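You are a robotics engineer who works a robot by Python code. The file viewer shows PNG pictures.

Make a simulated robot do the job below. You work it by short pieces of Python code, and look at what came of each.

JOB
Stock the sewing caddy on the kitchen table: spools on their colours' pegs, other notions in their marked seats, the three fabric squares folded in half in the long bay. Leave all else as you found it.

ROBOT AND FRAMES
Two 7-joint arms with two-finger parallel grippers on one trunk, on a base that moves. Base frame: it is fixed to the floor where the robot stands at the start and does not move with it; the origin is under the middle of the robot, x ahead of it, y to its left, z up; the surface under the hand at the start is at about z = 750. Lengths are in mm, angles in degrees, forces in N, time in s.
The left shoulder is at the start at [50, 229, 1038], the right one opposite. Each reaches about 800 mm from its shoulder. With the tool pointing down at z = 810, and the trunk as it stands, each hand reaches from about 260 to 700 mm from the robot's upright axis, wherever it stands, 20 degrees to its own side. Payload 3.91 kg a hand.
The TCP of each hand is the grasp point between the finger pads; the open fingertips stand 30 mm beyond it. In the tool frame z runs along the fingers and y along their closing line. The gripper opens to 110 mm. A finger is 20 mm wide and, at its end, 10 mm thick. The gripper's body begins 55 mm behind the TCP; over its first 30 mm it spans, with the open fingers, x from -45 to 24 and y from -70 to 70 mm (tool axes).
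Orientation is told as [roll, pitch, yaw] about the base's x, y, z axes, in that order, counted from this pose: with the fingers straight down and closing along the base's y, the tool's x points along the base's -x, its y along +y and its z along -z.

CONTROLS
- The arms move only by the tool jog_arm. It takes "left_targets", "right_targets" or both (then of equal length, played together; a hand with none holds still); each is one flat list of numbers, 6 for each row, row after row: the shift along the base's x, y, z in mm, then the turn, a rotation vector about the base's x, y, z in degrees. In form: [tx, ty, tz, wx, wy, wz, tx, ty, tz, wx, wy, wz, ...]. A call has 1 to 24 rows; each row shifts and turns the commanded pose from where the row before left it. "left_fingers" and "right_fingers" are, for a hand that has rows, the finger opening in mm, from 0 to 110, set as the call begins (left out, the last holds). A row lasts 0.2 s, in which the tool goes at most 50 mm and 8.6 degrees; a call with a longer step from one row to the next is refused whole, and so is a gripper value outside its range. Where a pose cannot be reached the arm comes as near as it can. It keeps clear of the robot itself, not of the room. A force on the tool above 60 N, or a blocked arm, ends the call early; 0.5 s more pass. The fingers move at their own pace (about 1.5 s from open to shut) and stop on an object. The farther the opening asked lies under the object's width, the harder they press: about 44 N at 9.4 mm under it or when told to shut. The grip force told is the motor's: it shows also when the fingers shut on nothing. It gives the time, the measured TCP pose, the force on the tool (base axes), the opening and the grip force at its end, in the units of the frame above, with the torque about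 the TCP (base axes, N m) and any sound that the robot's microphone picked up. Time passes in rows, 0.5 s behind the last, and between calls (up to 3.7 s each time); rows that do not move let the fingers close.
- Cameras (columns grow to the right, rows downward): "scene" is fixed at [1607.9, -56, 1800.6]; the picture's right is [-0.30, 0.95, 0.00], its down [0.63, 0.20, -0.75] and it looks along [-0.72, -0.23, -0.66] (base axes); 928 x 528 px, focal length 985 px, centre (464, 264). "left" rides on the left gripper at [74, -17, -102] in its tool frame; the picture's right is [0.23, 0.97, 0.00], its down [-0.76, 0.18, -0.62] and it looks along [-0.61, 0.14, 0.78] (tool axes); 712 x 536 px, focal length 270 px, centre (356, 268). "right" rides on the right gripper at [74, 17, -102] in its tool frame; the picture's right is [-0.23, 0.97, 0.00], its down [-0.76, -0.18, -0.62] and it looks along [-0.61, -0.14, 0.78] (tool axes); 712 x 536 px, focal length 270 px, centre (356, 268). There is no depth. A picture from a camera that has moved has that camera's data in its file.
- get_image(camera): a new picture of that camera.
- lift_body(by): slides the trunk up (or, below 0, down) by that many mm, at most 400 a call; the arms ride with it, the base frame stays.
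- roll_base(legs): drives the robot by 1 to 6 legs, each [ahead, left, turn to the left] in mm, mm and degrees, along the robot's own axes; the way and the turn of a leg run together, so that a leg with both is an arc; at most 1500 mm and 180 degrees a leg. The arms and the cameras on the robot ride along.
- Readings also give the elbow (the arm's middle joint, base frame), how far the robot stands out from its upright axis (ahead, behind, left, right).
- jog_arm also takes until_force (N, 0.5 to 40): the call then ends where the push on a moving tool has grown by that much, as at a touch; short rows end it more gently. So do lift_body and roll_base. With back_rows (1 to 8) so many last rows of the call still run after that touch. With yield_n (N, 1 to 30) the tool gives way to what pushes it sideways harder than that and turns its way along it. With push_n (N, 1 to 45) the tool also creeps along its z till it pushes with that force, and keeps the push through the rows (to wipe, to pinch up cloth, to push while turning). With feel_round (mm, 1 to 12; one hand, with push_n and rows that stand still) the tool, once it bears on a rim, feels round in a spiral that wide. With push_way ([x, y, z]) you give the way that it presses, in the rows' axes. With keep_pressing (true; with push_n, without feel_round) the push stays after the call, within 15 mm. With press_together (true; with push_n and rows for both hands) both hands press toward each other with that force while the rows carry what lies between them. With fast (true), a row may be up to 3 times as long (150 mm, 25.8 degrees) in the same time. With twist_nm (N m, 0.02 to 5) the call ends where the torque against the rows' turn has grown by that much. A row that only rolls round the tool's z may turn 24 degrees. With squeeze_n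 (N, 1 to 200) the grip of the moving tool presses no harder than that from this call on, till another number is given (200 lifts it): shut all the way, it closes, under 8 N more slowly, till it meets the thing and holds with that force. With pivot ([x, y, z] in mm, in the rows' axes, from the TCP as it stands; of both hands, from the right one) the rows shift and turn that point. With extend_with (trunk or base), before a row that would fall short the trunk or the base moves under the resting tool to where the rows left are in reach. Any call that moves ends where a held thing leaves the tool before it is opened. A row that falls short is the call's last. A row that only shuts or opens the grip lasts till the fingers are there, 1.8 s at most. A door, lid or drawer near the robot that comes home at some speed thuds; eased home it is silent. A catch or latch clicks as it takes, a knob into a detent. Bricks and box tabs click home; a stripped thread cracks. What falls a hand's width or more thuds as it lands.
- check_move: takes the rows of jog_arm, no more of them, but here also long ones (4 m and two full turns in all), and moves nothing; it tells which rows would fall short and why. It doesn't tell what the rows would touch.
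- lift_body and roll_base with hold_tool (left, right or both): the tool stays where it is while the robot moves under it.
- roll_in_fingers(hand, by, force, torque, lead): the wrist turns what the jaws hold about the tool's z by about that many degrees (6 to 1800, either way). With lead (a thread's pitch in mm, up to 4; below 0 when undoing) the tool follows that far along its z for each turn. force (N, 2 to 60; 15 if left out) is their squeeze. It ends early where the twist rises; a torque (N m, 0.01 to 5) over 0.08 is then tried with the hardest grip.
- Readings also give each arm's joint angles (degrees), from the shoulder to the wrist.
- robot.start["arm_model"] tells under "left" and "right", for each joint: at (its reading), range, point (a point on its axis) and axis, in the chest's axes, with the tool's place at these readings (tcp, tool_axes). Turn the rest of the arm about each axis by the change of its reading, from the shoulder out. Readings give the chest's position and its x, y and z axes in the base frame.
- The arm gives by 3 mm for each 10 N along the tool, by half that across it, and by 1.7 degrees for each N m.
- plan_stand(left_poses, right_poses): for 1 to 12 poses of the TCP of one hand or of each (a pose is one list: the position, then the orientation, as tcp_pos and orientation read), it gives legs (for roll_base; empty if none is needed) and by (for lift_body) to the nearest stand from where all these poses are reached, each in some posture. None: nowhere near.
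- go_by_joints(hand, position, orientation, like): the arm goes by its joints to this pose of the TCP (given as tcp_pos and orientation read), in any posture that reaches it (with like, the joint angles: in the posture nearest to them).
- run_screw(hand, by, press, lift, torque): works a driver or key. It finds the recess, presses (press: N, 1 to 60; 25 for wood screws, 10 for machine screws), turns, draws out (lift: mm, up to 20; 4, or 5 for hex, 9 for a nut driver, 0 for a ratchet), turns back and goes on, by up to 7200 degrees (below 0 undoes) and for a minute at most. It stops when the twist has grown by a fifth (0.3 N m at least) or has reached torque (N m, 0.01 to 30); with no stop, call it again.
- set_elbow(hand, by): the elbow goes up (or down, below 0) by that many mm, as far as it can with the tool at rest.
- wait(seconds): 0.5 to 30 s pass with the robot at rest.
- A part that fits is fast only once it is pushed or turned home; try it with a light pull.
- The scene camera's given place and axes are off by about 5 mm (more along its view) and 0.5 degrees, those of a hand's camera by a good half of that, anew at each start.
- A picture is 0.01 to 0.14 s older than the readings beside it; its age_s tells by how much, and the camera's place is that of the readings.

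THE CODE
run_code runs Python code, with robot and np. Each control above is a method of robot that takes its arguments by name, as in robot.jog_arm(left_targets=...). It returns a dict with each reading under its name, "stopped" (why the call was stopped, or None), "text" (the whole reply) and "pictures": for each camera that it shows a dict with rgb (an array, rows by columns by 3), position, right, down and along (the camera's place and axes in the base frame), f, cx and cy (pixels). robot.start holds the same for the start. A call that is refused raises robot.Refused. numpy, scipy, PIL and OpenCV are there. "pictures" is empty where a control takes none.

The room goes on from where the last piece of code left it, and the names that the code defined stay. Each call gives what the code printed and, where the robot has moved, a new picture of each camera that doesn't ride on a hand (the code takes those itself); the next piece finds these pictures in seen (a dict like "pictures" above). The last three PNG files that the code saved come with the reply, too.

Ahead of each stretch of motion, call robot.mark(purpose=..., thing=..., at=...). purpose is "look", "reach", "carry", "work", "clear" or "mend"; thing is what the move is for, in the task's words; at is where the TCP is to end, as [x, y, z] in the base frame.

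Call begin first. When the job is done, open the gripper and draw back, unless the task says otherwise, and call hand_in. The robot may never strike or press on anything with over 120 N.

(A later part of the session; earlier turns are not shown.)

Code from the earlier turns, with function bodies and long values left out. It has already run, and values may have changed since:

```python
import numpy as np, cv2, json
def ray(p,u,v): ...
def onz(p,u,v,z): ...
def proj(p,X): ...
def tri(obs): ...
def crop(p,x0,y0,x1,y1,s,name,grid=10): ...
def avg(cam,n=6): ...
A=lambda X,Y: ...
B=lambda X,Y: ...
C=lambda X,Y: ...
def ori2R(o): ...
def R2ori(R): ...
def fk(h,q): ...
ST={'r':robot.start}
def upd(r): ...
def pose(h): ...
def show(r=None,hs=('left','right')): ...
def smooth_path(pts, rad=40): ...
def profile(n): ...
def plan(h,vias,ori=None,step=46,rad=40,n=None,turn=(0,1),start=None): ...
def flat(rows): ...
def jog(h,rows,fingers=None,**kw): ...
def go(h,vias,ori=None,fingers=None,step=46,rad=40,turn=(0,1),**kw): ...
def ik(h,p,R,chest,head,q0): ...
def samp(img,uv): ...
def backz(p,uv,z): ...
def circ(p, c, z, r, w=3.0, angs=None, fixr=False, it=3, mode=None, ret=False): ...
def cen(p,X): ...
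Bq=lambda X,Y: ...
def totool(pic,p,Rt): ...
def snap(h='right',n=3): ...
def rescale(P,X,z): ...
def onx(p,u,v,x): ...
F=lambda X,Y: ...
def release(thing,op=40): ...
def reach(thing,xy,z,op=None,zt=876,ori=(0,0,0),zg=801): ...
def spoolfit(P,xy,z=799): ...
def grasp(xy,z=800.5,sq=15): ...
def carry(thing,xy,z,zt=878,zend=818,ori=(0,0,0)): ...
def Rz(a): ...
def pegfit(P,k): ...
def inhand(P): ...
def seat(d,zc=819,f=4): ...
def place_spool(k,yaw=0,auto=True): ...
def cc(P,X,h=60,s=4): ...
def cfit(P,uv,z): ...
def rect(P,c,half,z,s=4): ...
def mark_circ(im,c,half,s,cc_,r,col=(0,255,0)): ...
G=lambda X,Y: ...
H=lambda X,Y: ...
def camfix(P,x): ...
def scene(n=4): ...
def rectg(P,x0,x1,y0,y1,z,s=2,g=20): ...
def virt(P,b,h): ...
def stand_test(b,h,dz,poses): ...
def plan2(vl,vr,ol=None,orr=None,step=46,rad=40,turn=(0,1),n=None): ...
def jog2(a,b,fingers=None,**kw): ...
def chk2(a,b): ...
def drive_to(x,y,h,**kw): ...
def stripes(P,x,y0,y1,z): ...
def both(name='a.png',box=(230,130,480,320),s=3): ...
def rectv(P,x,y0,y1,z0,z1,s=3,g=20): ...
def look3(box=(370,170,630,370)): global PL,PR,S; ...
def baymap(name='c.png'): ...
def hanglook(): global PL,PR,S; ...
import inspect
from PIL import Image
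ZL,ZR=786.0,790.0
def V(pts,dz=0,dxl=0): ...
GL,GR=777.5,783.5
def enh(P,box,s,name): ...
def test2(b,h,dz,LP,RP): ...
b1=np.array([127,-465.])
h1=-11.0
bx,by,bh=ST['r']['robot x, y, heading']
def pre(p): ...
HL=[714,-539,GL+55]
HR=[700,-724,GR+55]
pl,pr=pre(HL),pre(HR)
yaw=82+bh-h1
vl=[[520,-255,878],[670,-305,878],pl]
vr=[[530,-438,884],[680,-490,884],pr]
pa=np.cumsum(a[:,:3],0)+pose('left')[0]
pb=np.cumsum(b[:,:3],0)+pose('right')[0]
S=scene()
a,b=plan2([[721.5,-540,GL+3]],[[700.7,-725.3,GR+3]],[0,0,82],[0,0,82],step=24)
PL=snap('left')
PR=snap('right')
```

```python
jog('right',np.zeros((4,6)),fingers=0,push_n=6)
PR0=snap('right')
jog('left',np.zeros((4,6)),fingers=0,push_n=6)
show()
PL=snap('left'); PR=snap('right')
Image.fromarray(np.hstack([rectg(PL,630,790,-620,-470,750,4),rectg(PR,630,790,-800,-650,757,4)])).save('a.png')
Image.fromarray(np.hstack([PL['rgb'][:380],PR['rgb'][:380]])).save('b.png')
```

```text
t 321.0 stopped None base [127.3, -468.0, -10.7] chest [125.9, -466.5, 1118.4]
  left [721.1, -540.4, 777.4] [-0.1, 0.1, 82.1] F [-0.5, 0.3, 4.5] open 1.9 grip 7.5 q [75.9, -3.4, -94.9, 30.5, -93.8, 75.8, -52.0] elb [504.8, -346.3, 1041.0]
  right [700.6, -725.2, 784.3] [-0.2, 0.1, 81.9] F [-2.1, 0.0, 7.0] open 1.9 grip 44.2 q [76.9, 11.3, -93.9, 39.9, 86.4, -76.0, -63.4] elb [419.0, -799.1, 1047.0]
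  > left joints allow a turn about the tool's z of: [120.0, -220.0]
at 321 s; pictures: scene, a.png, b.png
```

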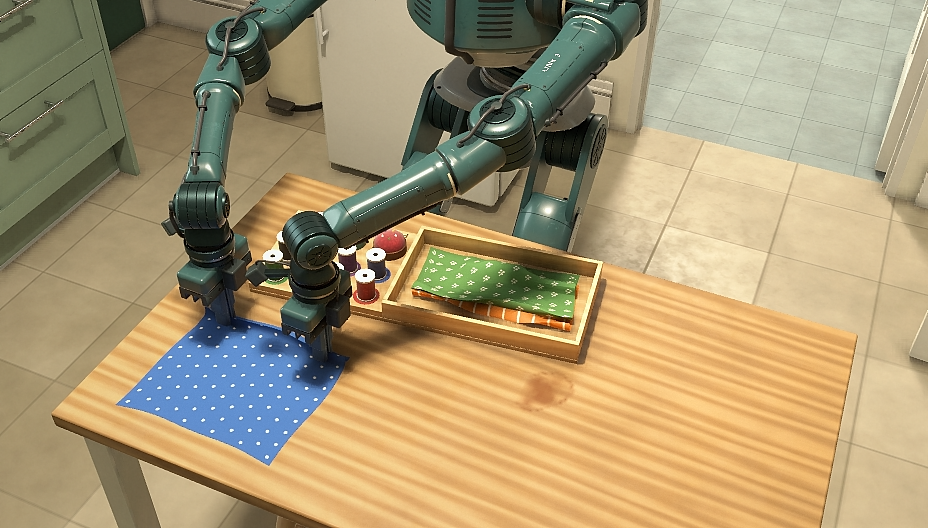

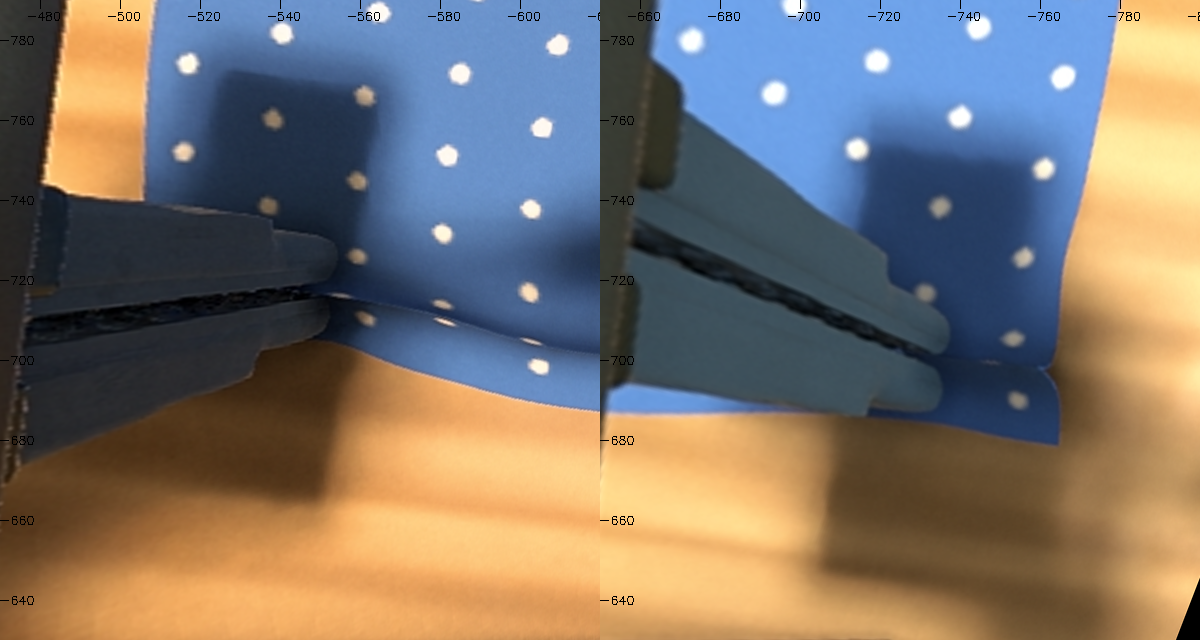

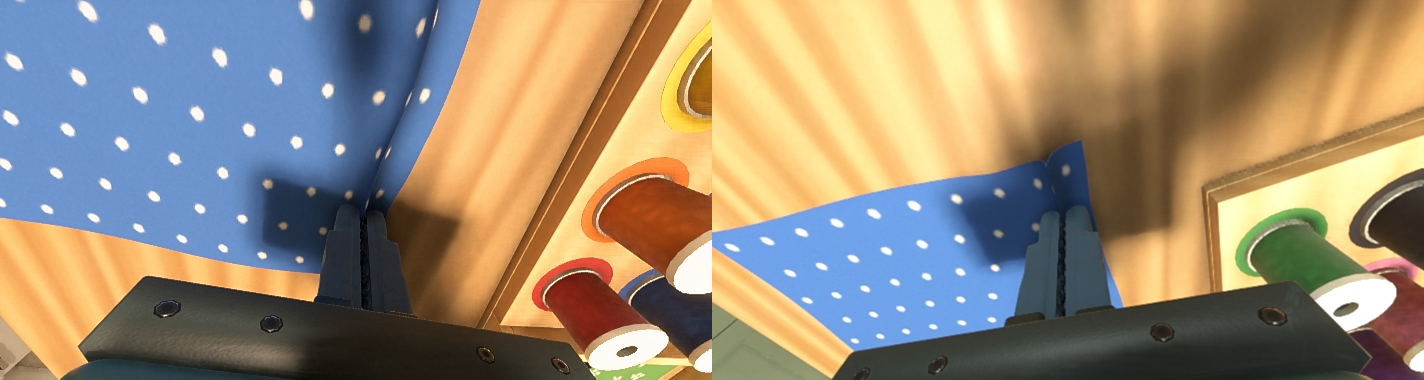

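```python
vl=[[718,-538.5,850],[695,-528,1062]]; vr=[[697.5,-721.5,856],[673,-706.5,1067]]
a,b=plan2(vl,vr,[0,0,82],[0,0,82],step=32,rad=50)
print(len(a),chk2(a,b))
pa=np.cumsum(a[:,:3],0)+pose('left')[0]; pb=np.cumsum(b[:,:3],0)+pose('right')[0]
print(np.round(np.hstack([pa,pb,np.linalg.norm(pa-pb,axis=1)[:,None]]),1))
```

```text
11 every row is in reach
[[ 720.6 -540.1  788.5  700.1 -724.6  795.3  185.8]
 [ 719.7 -539.5  810.7  699.2 -723.5  817.4  185.2]
 [ 717.9 -538.5  842.5  697.3 -721.7  849.   184.5]
 [ 715.2 -537.2  874.1  694.5 -719.7  880.4  183.8]
 [ 712.  -535.7  905.7  691.  -717.5  911.8  183.1]
 [ 708.5 -534.2  937.3  687.4 -715.3  943.2  182.5]
 [ 705.1 -532.6  968.9  683.7 -713.1  974.5  181.8]
 [ 701.7 -531.  1000.4  680.1 -710.8 1005.9  181.2]
 [ 698.3 -529.5 1032.   676.5 -708.6 1037.2  180.5]
 [ 696.  -528.5 1052.5  674.1 -707.2 1057.6  180.1]
 [ 695.  -528.  1062.   673.  -706.5 1067.   179.9]]
at 321 s; pictures: scene
```

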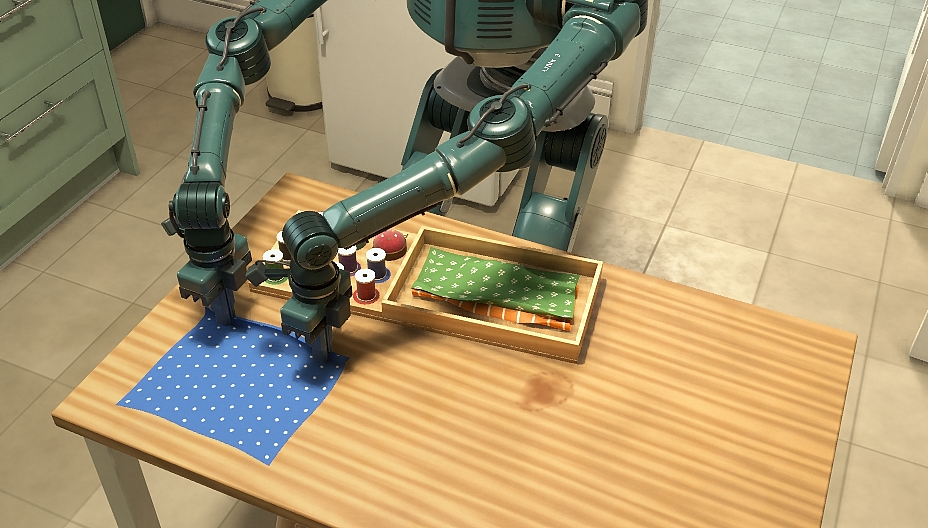

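```python
robot.mark(purpose='carry',thing='blue fabric square',at=[409,-433,1040])
jog2(a,b); show(); hanglook()
```

```text
t 323.8 stopped None base [127.3, -468.0, -10.7] chest [126.7, -467.0, 1118.9]
  left [694.5, -527.8, 1059.4] [0.2, 0.0, 81.7] F [-0.1, 0.5, 0.3] open 1.9 grip 7.6 q [102.2, 6.9, -85.6, 52.2, -83.8, 102.1, -40.9] elb [519.9, -291.9, 1185.2]
  right [672.6, -707.5, 1064.1] [0.3, -0.2, 82.1] F [-0.5, -0.8, -0.1] open 1.9 grip 44.0 q [102.3, 17.5, -85.8, 55.8, 95.8, -103.2, -53.6] elb [408.1, -830.2, 1184.1]
  > left joints allow a turn about the tool's z of: [130.0, -210.0]
  > right joints allow a turn about the tool's z of: [220.0, -110.0]
at 324 s; pictures: scene, a.png, b.png
```

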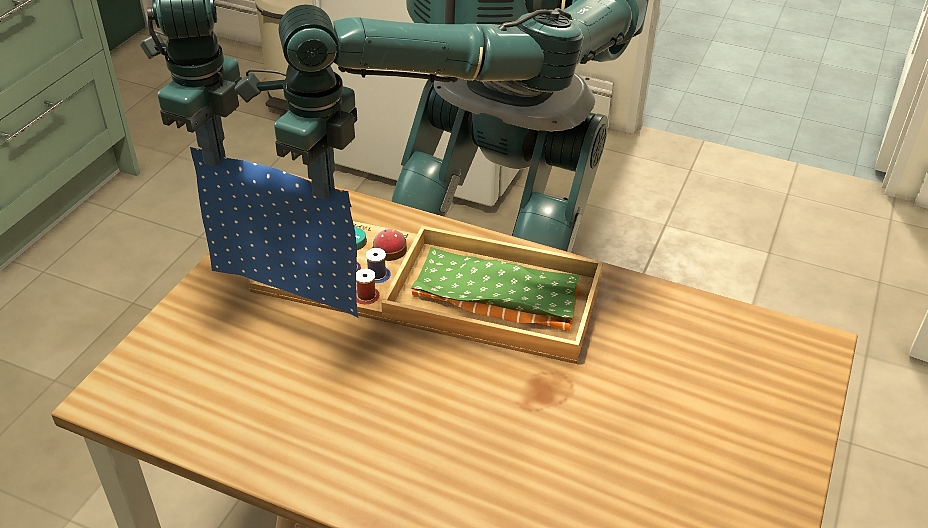

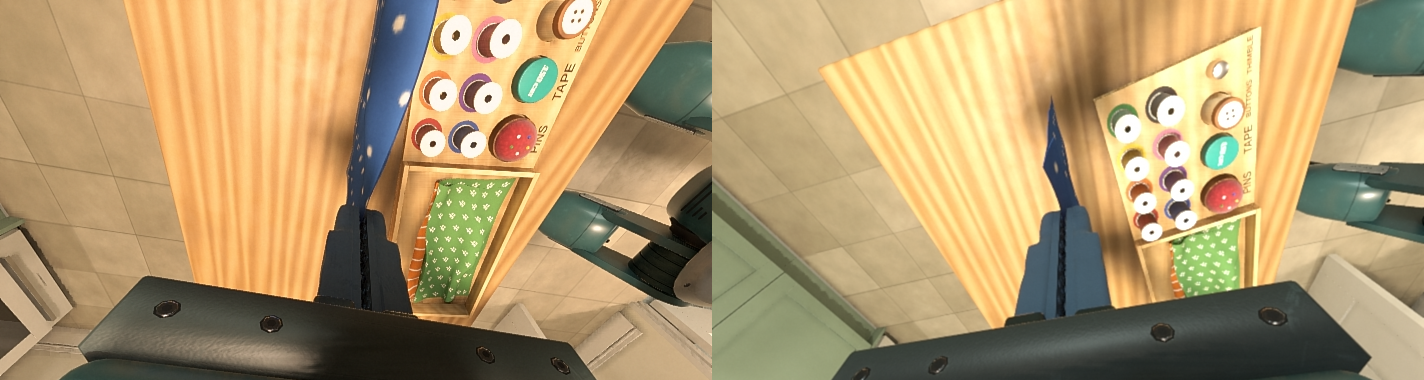

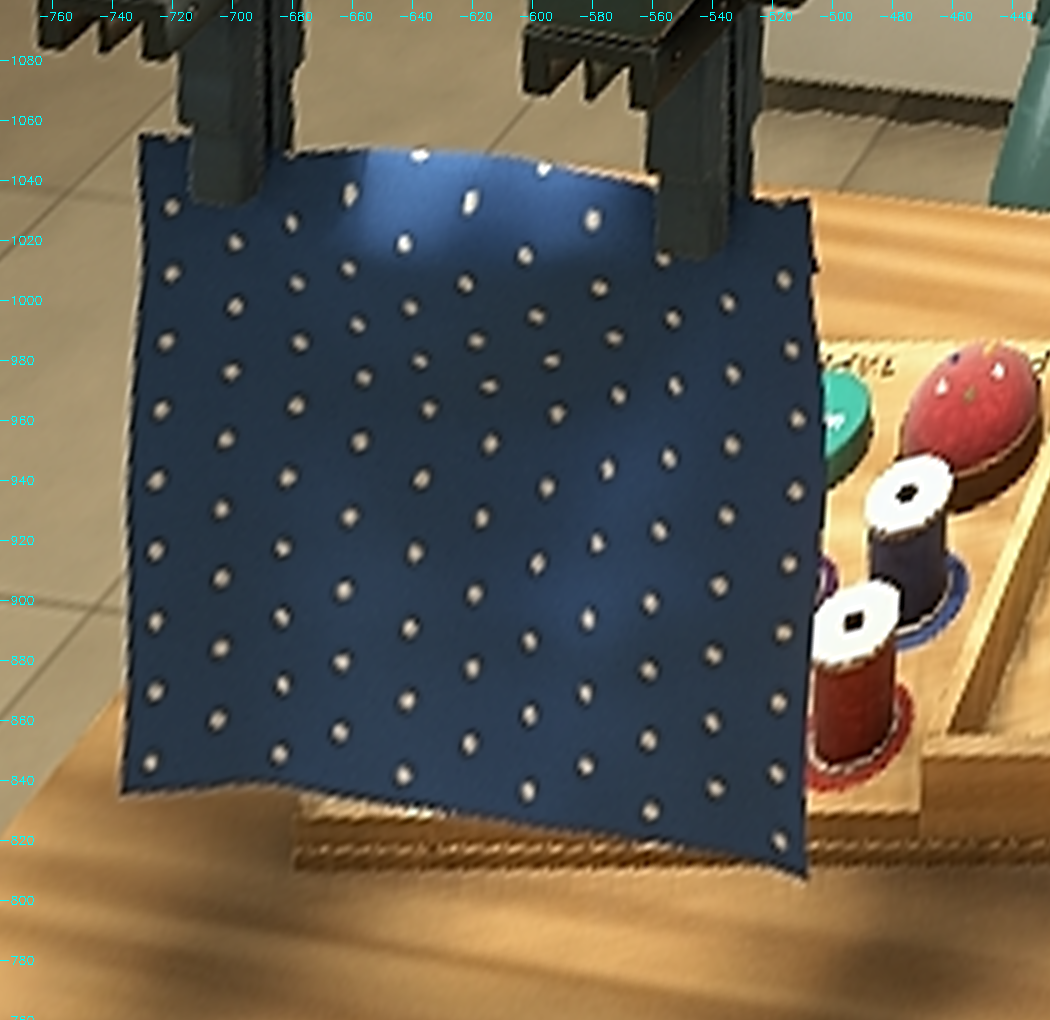

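```python
drive_to(140,-338,-2.3); show()
yl,yr=-254.5,-431.0
pl=pose('left')[0]; pr=pose('right')[0]
vl=[[600,yl-14,1056],[500,yl,1052],[410,yl,1040]]; vr=[[602,yr-16,1060],[500,yr-1,1056],[410,yr,1043]]
a,b=plan2(vl,vr,[0,0,90],[0,0,90],step=32,rad=50)
print(len(a),chk2(a,b))
pa=np.cumsum(a[:,:3],0)+pose('left')[0]; pb=np.cumsum(b[:,:3],0)+pose('right')[0]
print(np.round(np.hstack([pa,pb,np.linalg.norm(pa-pb,axis=1)[:,None]]),1))
```

```text
legs [[-2.099935367587355, 130.7190593532482, 8.399999999999999]]
t 326.3 stopped None base [139.1, -338.2, -2.5] chest [140.2, -337.7, 1118.7]
  left [711.1, -315.9, 1059.0] [0.2, 0.0, 90.0] F [-0.2, 0.3, 0.1] open 1.9 grip 7.5 q [102.1, 6.8, -85.7, 52.0, -83.8, 102.1, -41.1] elb [504.0, -108.0, 1184.8]
  right [715.1, -496.8, 1064.3] [0.3, -0.2, 90.4] F [0.0, -0.8, -0.1] open 1.9 grip 43.6 q [102.3, 17.5, -85.8, 55.8, 95.8, -103.2, -53.6] elb [469.8, -655.9, 1184.1]
12 every row is in reach
[[ 701.1 -311.6 1058.7  705.  -492.3 1063.9  180.8]
 [ 681.  -303.1 1058.2  684.7 -483.4 1063.1  180.4]
 [ 652.3 -290.8 1057.4  655.7 -470.6 1062.   179.9]
 [ 623.3 -279.3 1056.6  626.4 -458.5 1060.9  179.3]
 [ 593.5 -270.2 1055.6  596.3 -448.9 1059.8  178.8]
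 [ 563.1 -263.6 1054.5  565.4 -441.9 1058.6  178.4]
 [ 532.3 -259.2 1053.2  534.1 -437.2 1057.2  178. ]
 [ 501.3 -256.3 1051.   502.6 -433.8 1055.   177.6]
 [ 470.3 -254.7 1047.9  471.2 -431.9 1051.7  177.2]
 [ 439.4 -254.5 1043.9  439.8 -431.3 1047.3  176.9]
 [ 419.3 -254.5 1041.2  419.4 -431.1 1044.4  176.6]
 [ 410.  -254.5 1040.   410.  -431.  1043.   176.5]]
at 327 s; pictures: scene
```

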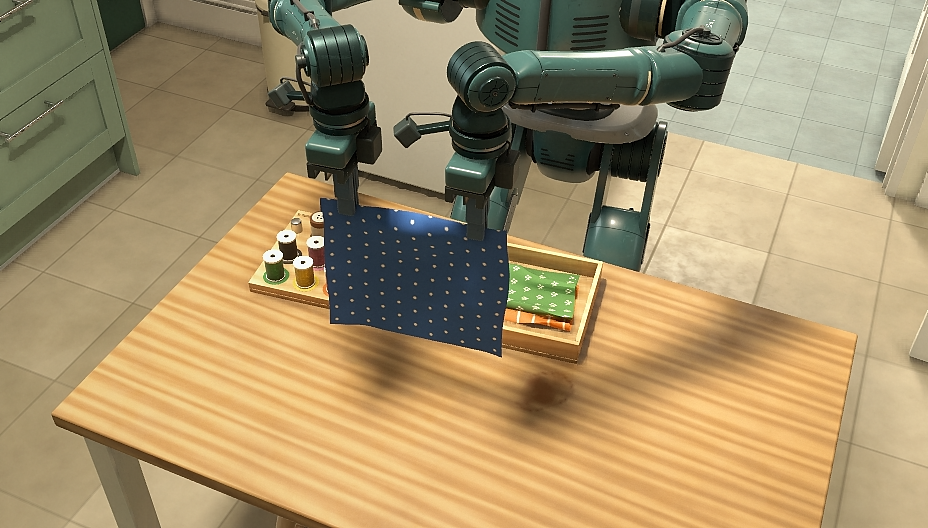

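```python
vl=[[600,yl-14,1056],[500,yl,1052],[412,yl,1042],[409,yl,1014]]; vr=[[602,yr-16,1060],[500,yr-1,1056],[412,yr,1045],[409,yr,1017]]
a,b=plan2(vl,vr,[0,0,90],[0,0,90],step=30,rad=25)
print(len(a),chk2(a,b))
jog2(a,b); show(); hanglook()
```

```text
14 every row is in reach
t 329.8 stopped None base [139.1, -337.9, -2.5] chest [140.1, -337.5, 1118.9]
  left [408.3, -254.1, 1014.3] [0.0, 0.1, 90.0] F [0.2, -0.5, 0.2] open 1.9 grip 7.4 q [101.2, 35.2, -80.0, 136.0, -71.8, 94.6, 14.9] elb [467.1, 40.0, 1174.1]
  right [408.4, -430.7, 1016.4] [0.1, 0.2, 90.2] F [-0.2, -0.2, -0.2] open 1.9 grip 43.8 q [102.1, 32.0, -81.2, 132.7, 108.0, -94.2, 9.3] elb [438.9, -728.0, 1179.0]
  > left joints allow a turn about the tool's z of: [190.0, -210.0]
  > right joints allow a turn about the tool's z of: [210.0, -180.0]
at 332 s; pictures: scene, a.png, b.png
```

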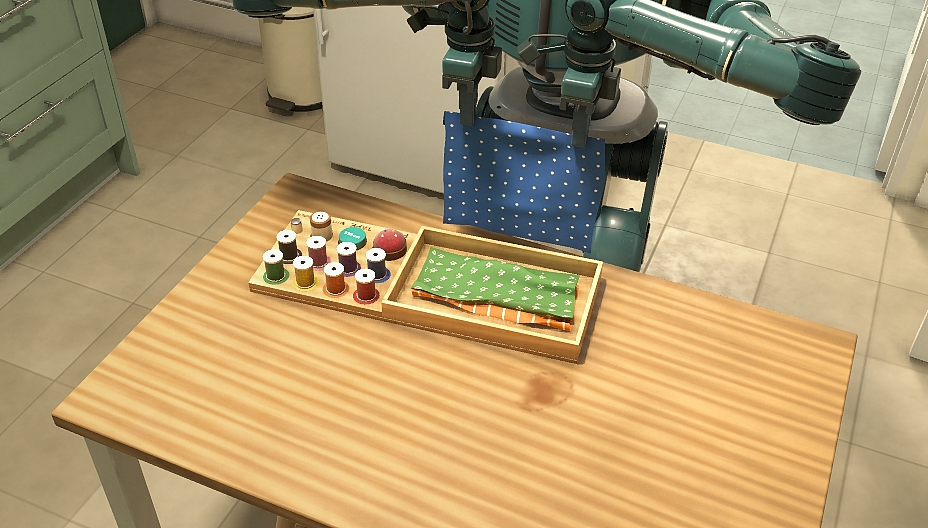

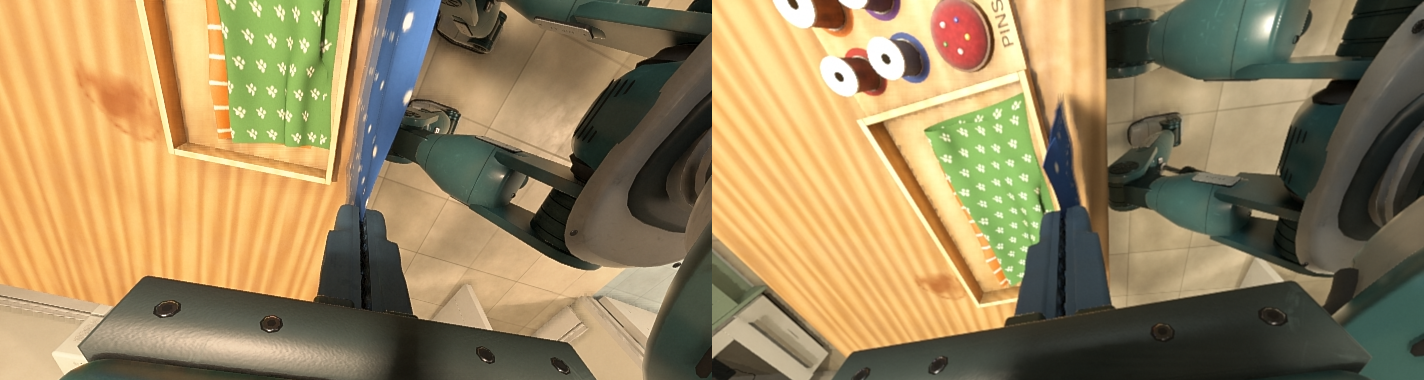

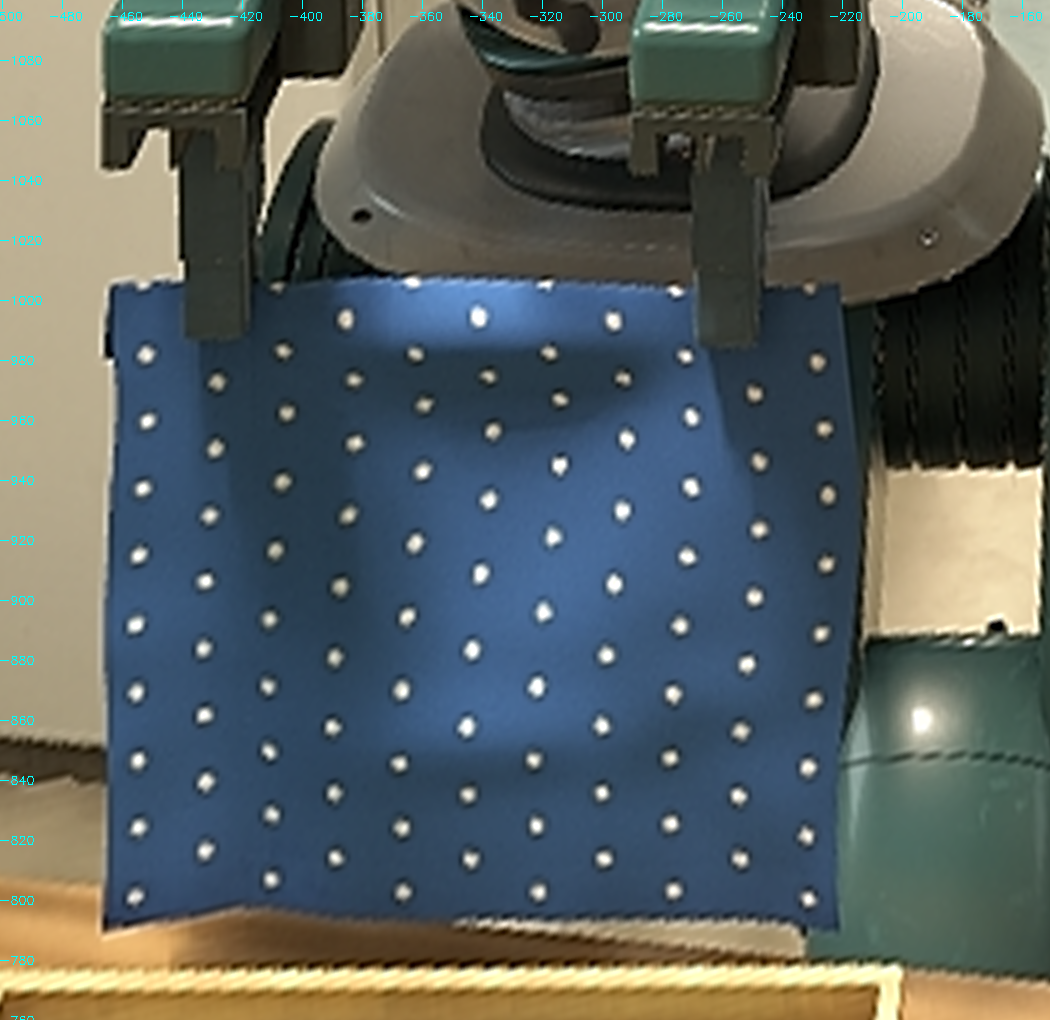

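```python
yl,yr=-252.0,-429.0
P=[(409,203),(470,185),(553,153),(601,116),(595,92)]
vl=[[x,yl,ZL+h] for x,h in P]; vr=[[x,yr,ZR+h-1] for x,h in P]
a,b=plan2(vl,vr,[0,0,90],[0,0,90],step=18,rad=10)
print(len(a),chk2(a,b))
robot.mark(purpose='carry',thing='blue fabric square',at=vr[-1])
jog2(a,b); show(); look3(); baymap()
```

```text
17 every row is in reach
t 335.8 stopped None base [139.1, -337.8, -2.5] chest [140.2, -337.4, 1125.1]
  left [595.6, -252.3, 877.8] [0.0, -0.1, 89.9] F [0.2, 0.4, 0.0] open 1.9 grip 6.5 q [84.4, 31.8, -93.3, 99.9, -95.8, 84.8, -19.0] elb [479.8, 22.9, 1096.9]
  right [595.1, -429.3, 881.3] [-0.2, -0.3, 89.8] F [-0.2, -0.7, -0.3] open 1.9 grip 44.3 q [85.9, 25.6, -94.4, 95.3, 85.6, -83.9, -22.4] elb [461.1, -697.9, 1103.0]
  > left joints allow a turn about the tool's z of: [150.0, -190.0]
  > right joints allow a turn about the tool's z of: [190.0, -150.0]
at 336 s; pictures: scene, a.png, b.png, c.png
```

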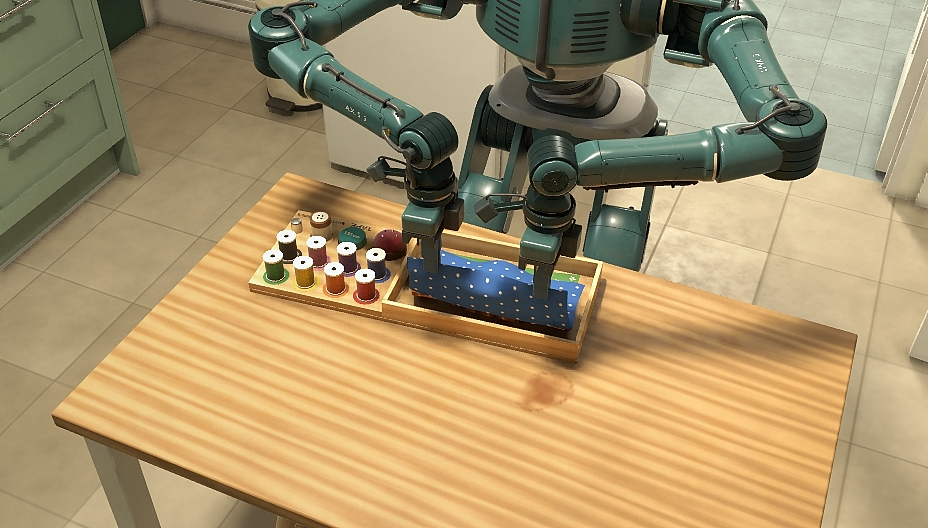

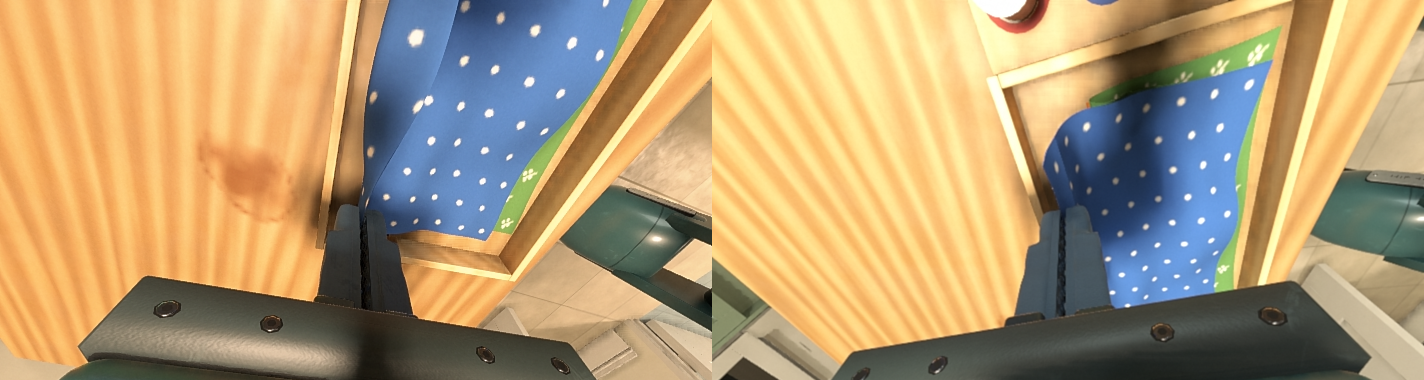

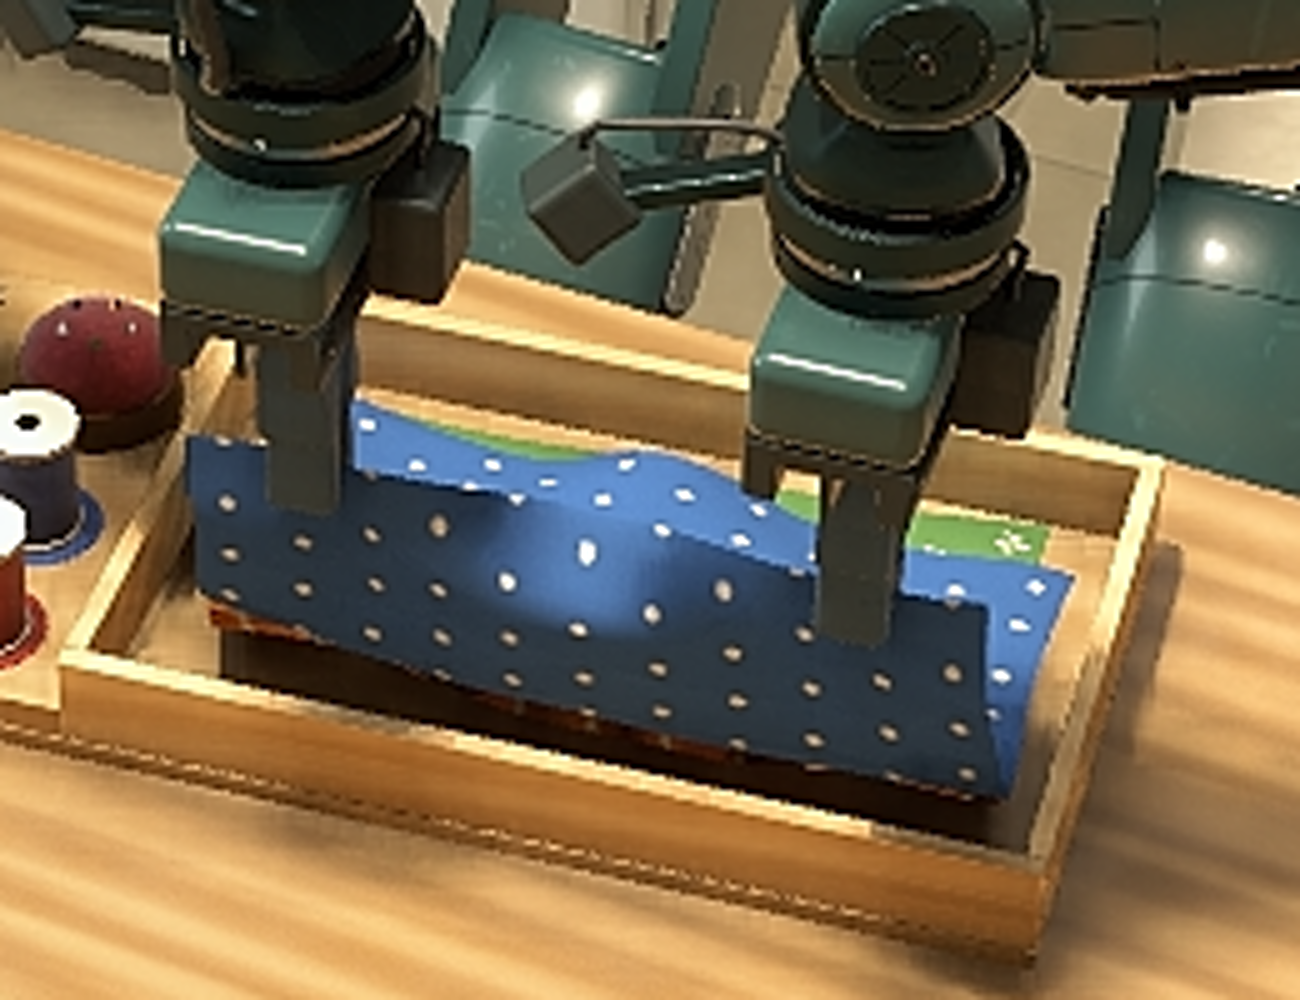

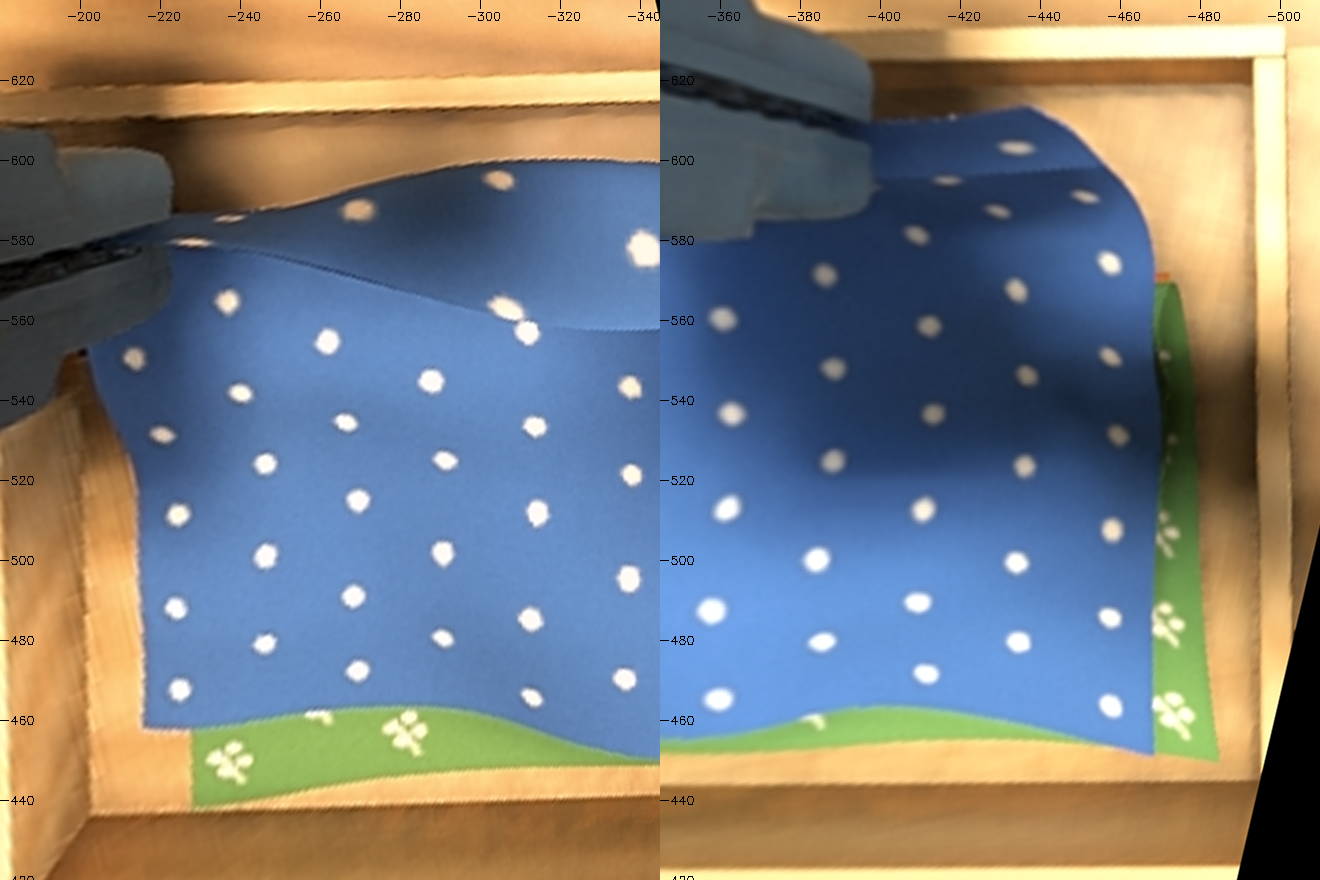

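```python
crop(PL,400,0,660,270,4,'a.png',0)
crop(PR,360,10,600,300,4,'b.png',0)
crop(S,520,255,610,345,11,'c.png',0)
```

```text
at 336 s; pictures: a.png, b.png, c.png
```

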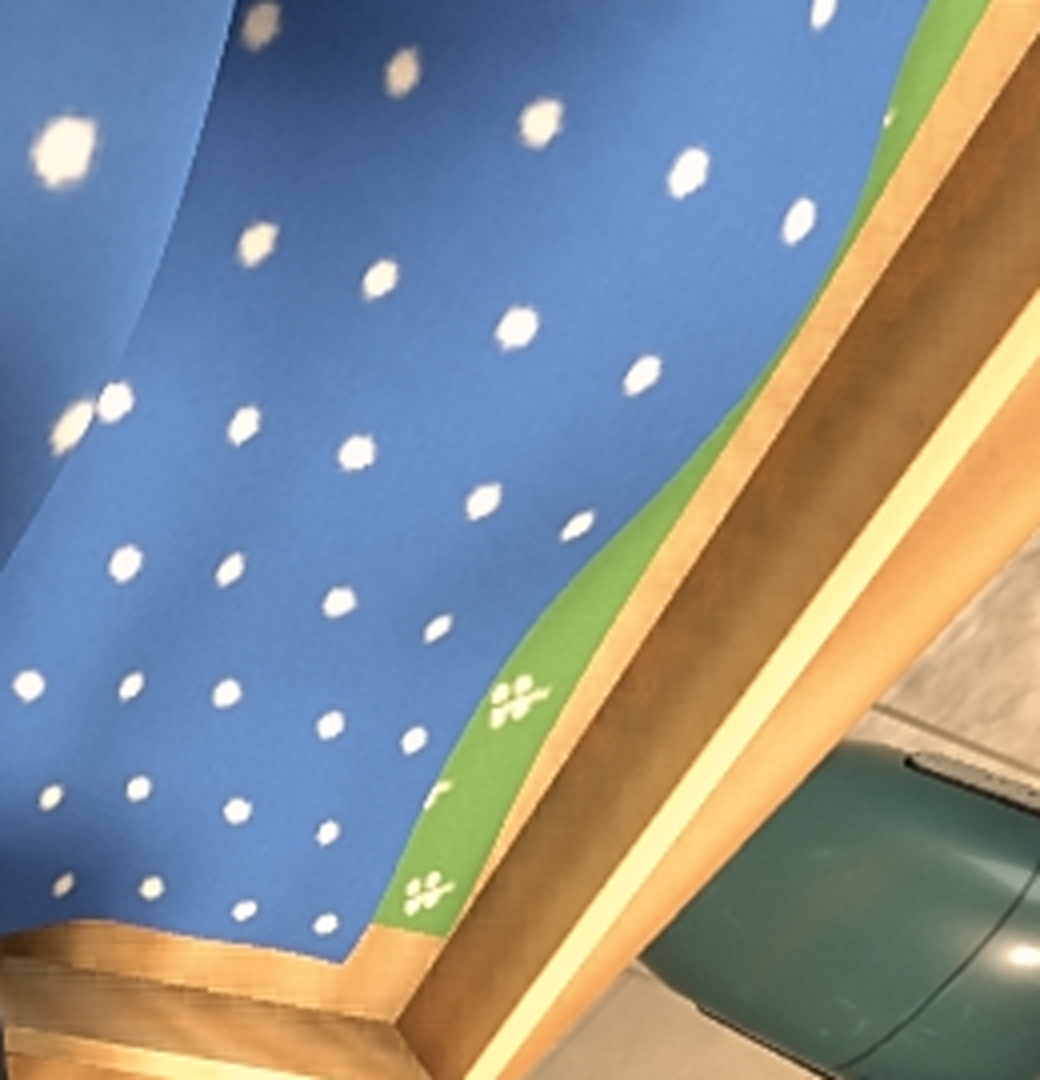

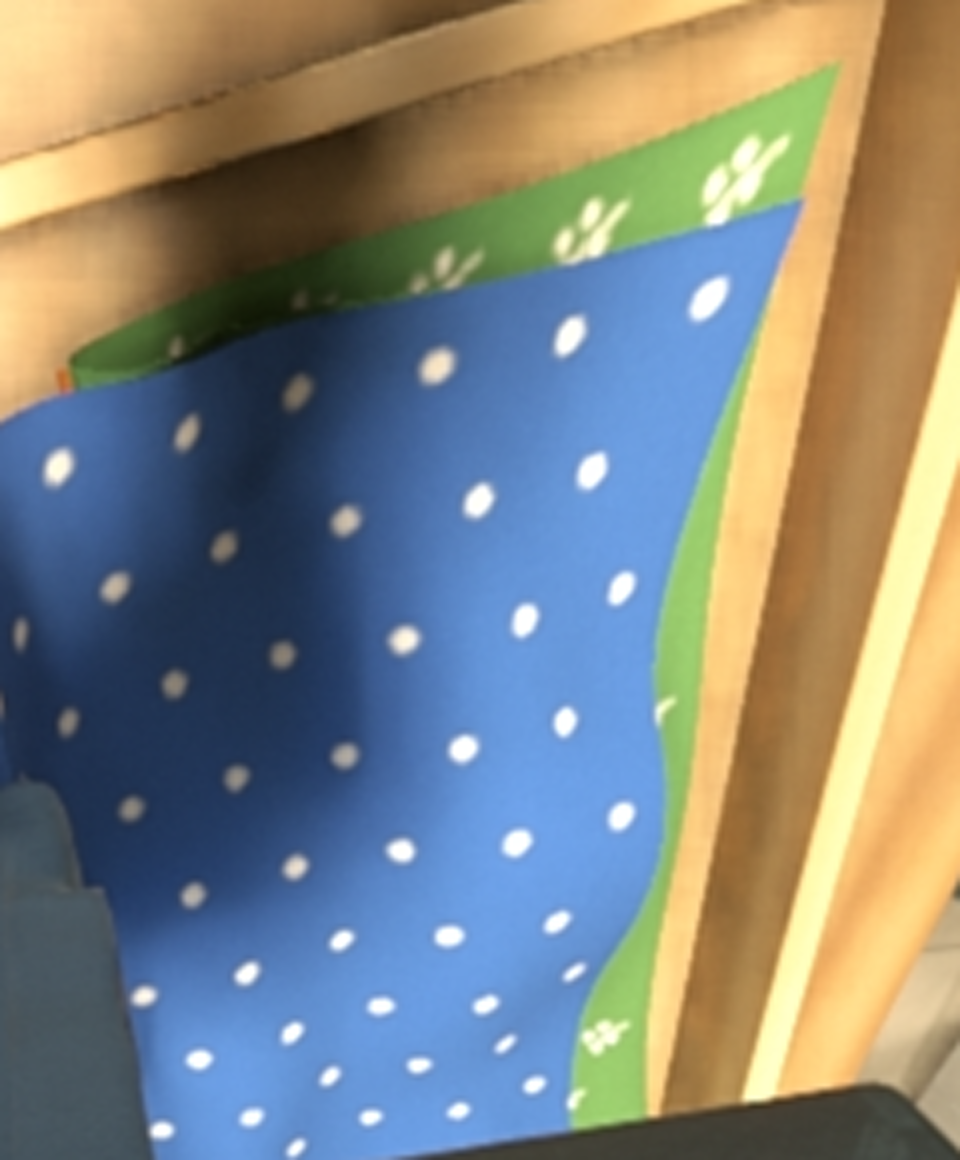

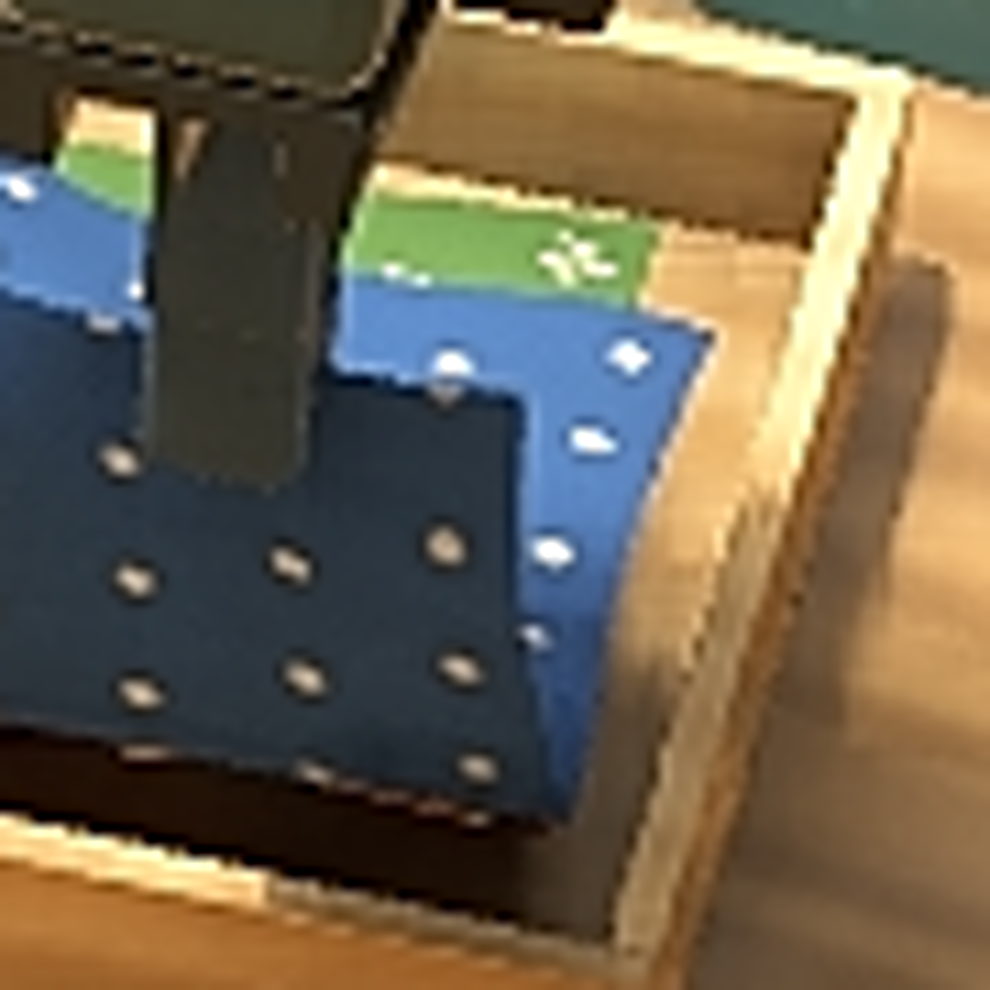

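```python
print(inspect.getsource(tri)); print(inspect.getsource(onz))
from scipy import ndimage as ndi
def dots(P,box):
    im=P['rgb'].astype(int); m=(im.min(2)>150)&(im[...,2]>=im[...,0]-45)
    x0,y0,x1,y1=box; mm=np.zeros_like(m); mm[y0:y1,x0:x1]=m[y0:y1,x0:x1]
    lab,n=ndi.label(mm); out=[]
    blue=(im[...,2]>im[...,0]+30)
    for i in range(1,n+1):
        k=lab==i; A=k.sum()
        if 3<=A<=400:
            ring=ndi.binary_dilation(k,iterations=4)&~ndi.binary_dilation(k,iterations=2)
            if blue[ring].mean()>0.7:
                yy,xx=np.nonzero(k); out.append((xx.mean()+0.5,yy.mean()+0.5))
    return np.array(out)
dL=dots(PL,(380,0,660,260)); dR=dots(PR,(370,40,600,310))
mL=np.array([onz(PL,u,v,772) if len(inspect.signature(onz).parameters)>=4 else onz(PL,(u,v),772) for u,v in dL]); mR=np.array([onz(PR,u,v,778) if len(inspect.signature(onz).parameters)>=4 else onz(PR,(u,v),778) for u,v in dR])
import matplotlib; matplotlib.use('Agg'); import matplotlib.pyplot as plt
plt.figure(figsize=(11,6)); plt.plot(-mL[:,1]+5,mL[:,0]+3,'ro'); plt.plot(-mR[:,1],mR[:,0],'bx')
for i,p in enumerate(mL): plt.text(-p[1]+6,p[0]+4,str(i),color='r')
for i,p in enumerate(mR): plt.text(-p[1]-5,p[0]-4,str(i),color='b')
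plt.axis('equal'); plt.savefig('a.png')
```

```text
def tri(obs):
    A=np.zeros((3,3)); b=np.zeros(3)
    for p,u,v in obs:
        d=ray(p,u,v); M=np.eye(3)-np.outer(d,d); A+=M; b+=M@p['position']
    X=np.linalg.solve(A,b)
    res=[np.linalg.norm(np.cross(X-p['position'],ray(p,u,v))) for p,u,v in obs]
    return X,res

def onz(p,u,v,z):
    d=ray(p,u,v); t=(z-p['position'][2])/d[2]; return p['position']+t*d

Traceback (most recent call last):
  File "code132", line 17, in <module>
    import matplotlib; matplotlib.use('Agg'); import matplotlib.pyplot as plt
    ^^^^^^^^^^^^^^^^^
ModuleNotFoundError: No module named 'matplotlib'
at 336 s; pictures: none, as the robot has not moved
```

```python
PLc=dict(PL); PLc['position']=np.array(PL['position'])+[3,-5,6]
mL=np.array([onz(PLc,u,v,780) for u,v in dL]); mR=np.array([onz(PR,u,v,780) for u,v in dR])
out=[]
for i,p in enumerate(mL):
    best=None
    for j,q in enumerate(mR):
        if abs(p[0]-q[0])<7 and abs(p[1]-q[1])<12:
            X,res=tri([(PLc,*dL[i]),(PR,*dR[j])])
            if best is None or max(res)<best[1]: best=(X,max(res))
    if best: out.append(np.r_[best[0],best[1]])
out=np.array(out); print(np.round(out[np.lexsort((out[:,0],np.round(out[:,1]/22)))],1))
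# left column with scene
def sc(u,v): return (520+u/11,255+v/11)
for (u,v),(x,y) in zip([(628,357),(592,440),(552,552),(533,633),(452,362)],[(467,-225),(488,-224),(511,-224.5),(531,-220.5),(479,-246)]):
    uv=proj(PL,np.array([x,y,760.])); X,res=tri([(PLc,*uv),(S,*sc(u,v))]); print(np.round(X,1),np.round(res,1))
```

```text
[[ 479.3 -385.8  766.7    0.4]
 [ 468.1 -364.   772.5    0.3]
 [ 491.  -364.5  776.     0.4]
 [ 513.9 -365.2  771.6    0.4]
 [ 536.7 -365.5  770.3    0.6]
 [ 503.8 -341.9  775.1    0.6]
 [ 526.9 -342.9  770.6    0.8]
 [ 550.1 -342.3  775.9    0.8]
 [ 480.3 -340.9  776.     0.6]
 [ 517.5 -319.8  769.7    0.9]
 [ 540.1 -319.4  773.6    1. ]
 [ 470.9 -318.4  768.     0.8]
 [ 494.1 -318.4  774.6    0.7]
 [ 530.  -297.1  768.1    1.3]
 [ 564.5 -314.6  771.5    0.1]
 [ 507.3 -296.6  768.7    1.1]
 [ 552.2 -295.1  776.3    1.4]
 [ 540.1 -273.   769.1    1.6]]
[ 468.1 -228.6  764.1] [0.6 0.6]
[ 491.4 -229.3  768.2] [0.9 0.9]
[ 514.2 -229.7  767.5] [0.6 0.6]
[ 535.8 -228.   772.3] [0.6 0.6]
[ 483.1 -251.5  769.5] [1. 1.]
at 336 s; pictures: none, as the robot has not moved
```

```python
yl,yr=-254.0,-431.0
P=[(545,142),(503,186),(508,193)]
vl=[[x,yl,ZL+h] for x,h in P]; vr=[[x,yr,ZR+h-1] for x,h in P]
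a,b=plan2(vl,vr,[0,0,90],[0,0,90],step=20,rad=6)
print(len(a),chk2(a,b))
robot.mark(purpose='mend',thing='blue fabric square',at=vr[-1])
jog2(a,b); show(); look3(); baymap()
```

```text
9 every row is in reach
t 338.1 stopped None base [139.1, -337.9, -2.5] chest [140.2, -337.5, 1124.7]
  left [508.0, -253.8, 979.5] [0.0, 0.0, 90.0] F [0.4, 0.0, -0.2] open 1.9 grip 7.6 q [93.7, 36.1, -85.2, 119.6, -83.9, 94.6, -3.5] elb [470.0, 43.2, 1142.9]
  right [508.3, -430.7, 982.2] [0.0, 0.2, 90.2] F [0.0, -0.7, -0.6] open 1.9 grip 44.4 q [95.8, 31.1, -87.1, 115.4, 97.0, -93.4, -8.2] elb [447.2, -724.2, 1152.8]
  > left joints allow a turn about the tool's z of: [170.0, -180.0]
  > right joints allow a turn about the tool's z of: [180.0, -160.0]
at 338 s; pictures: scene, a.png, b.png, c.png
```

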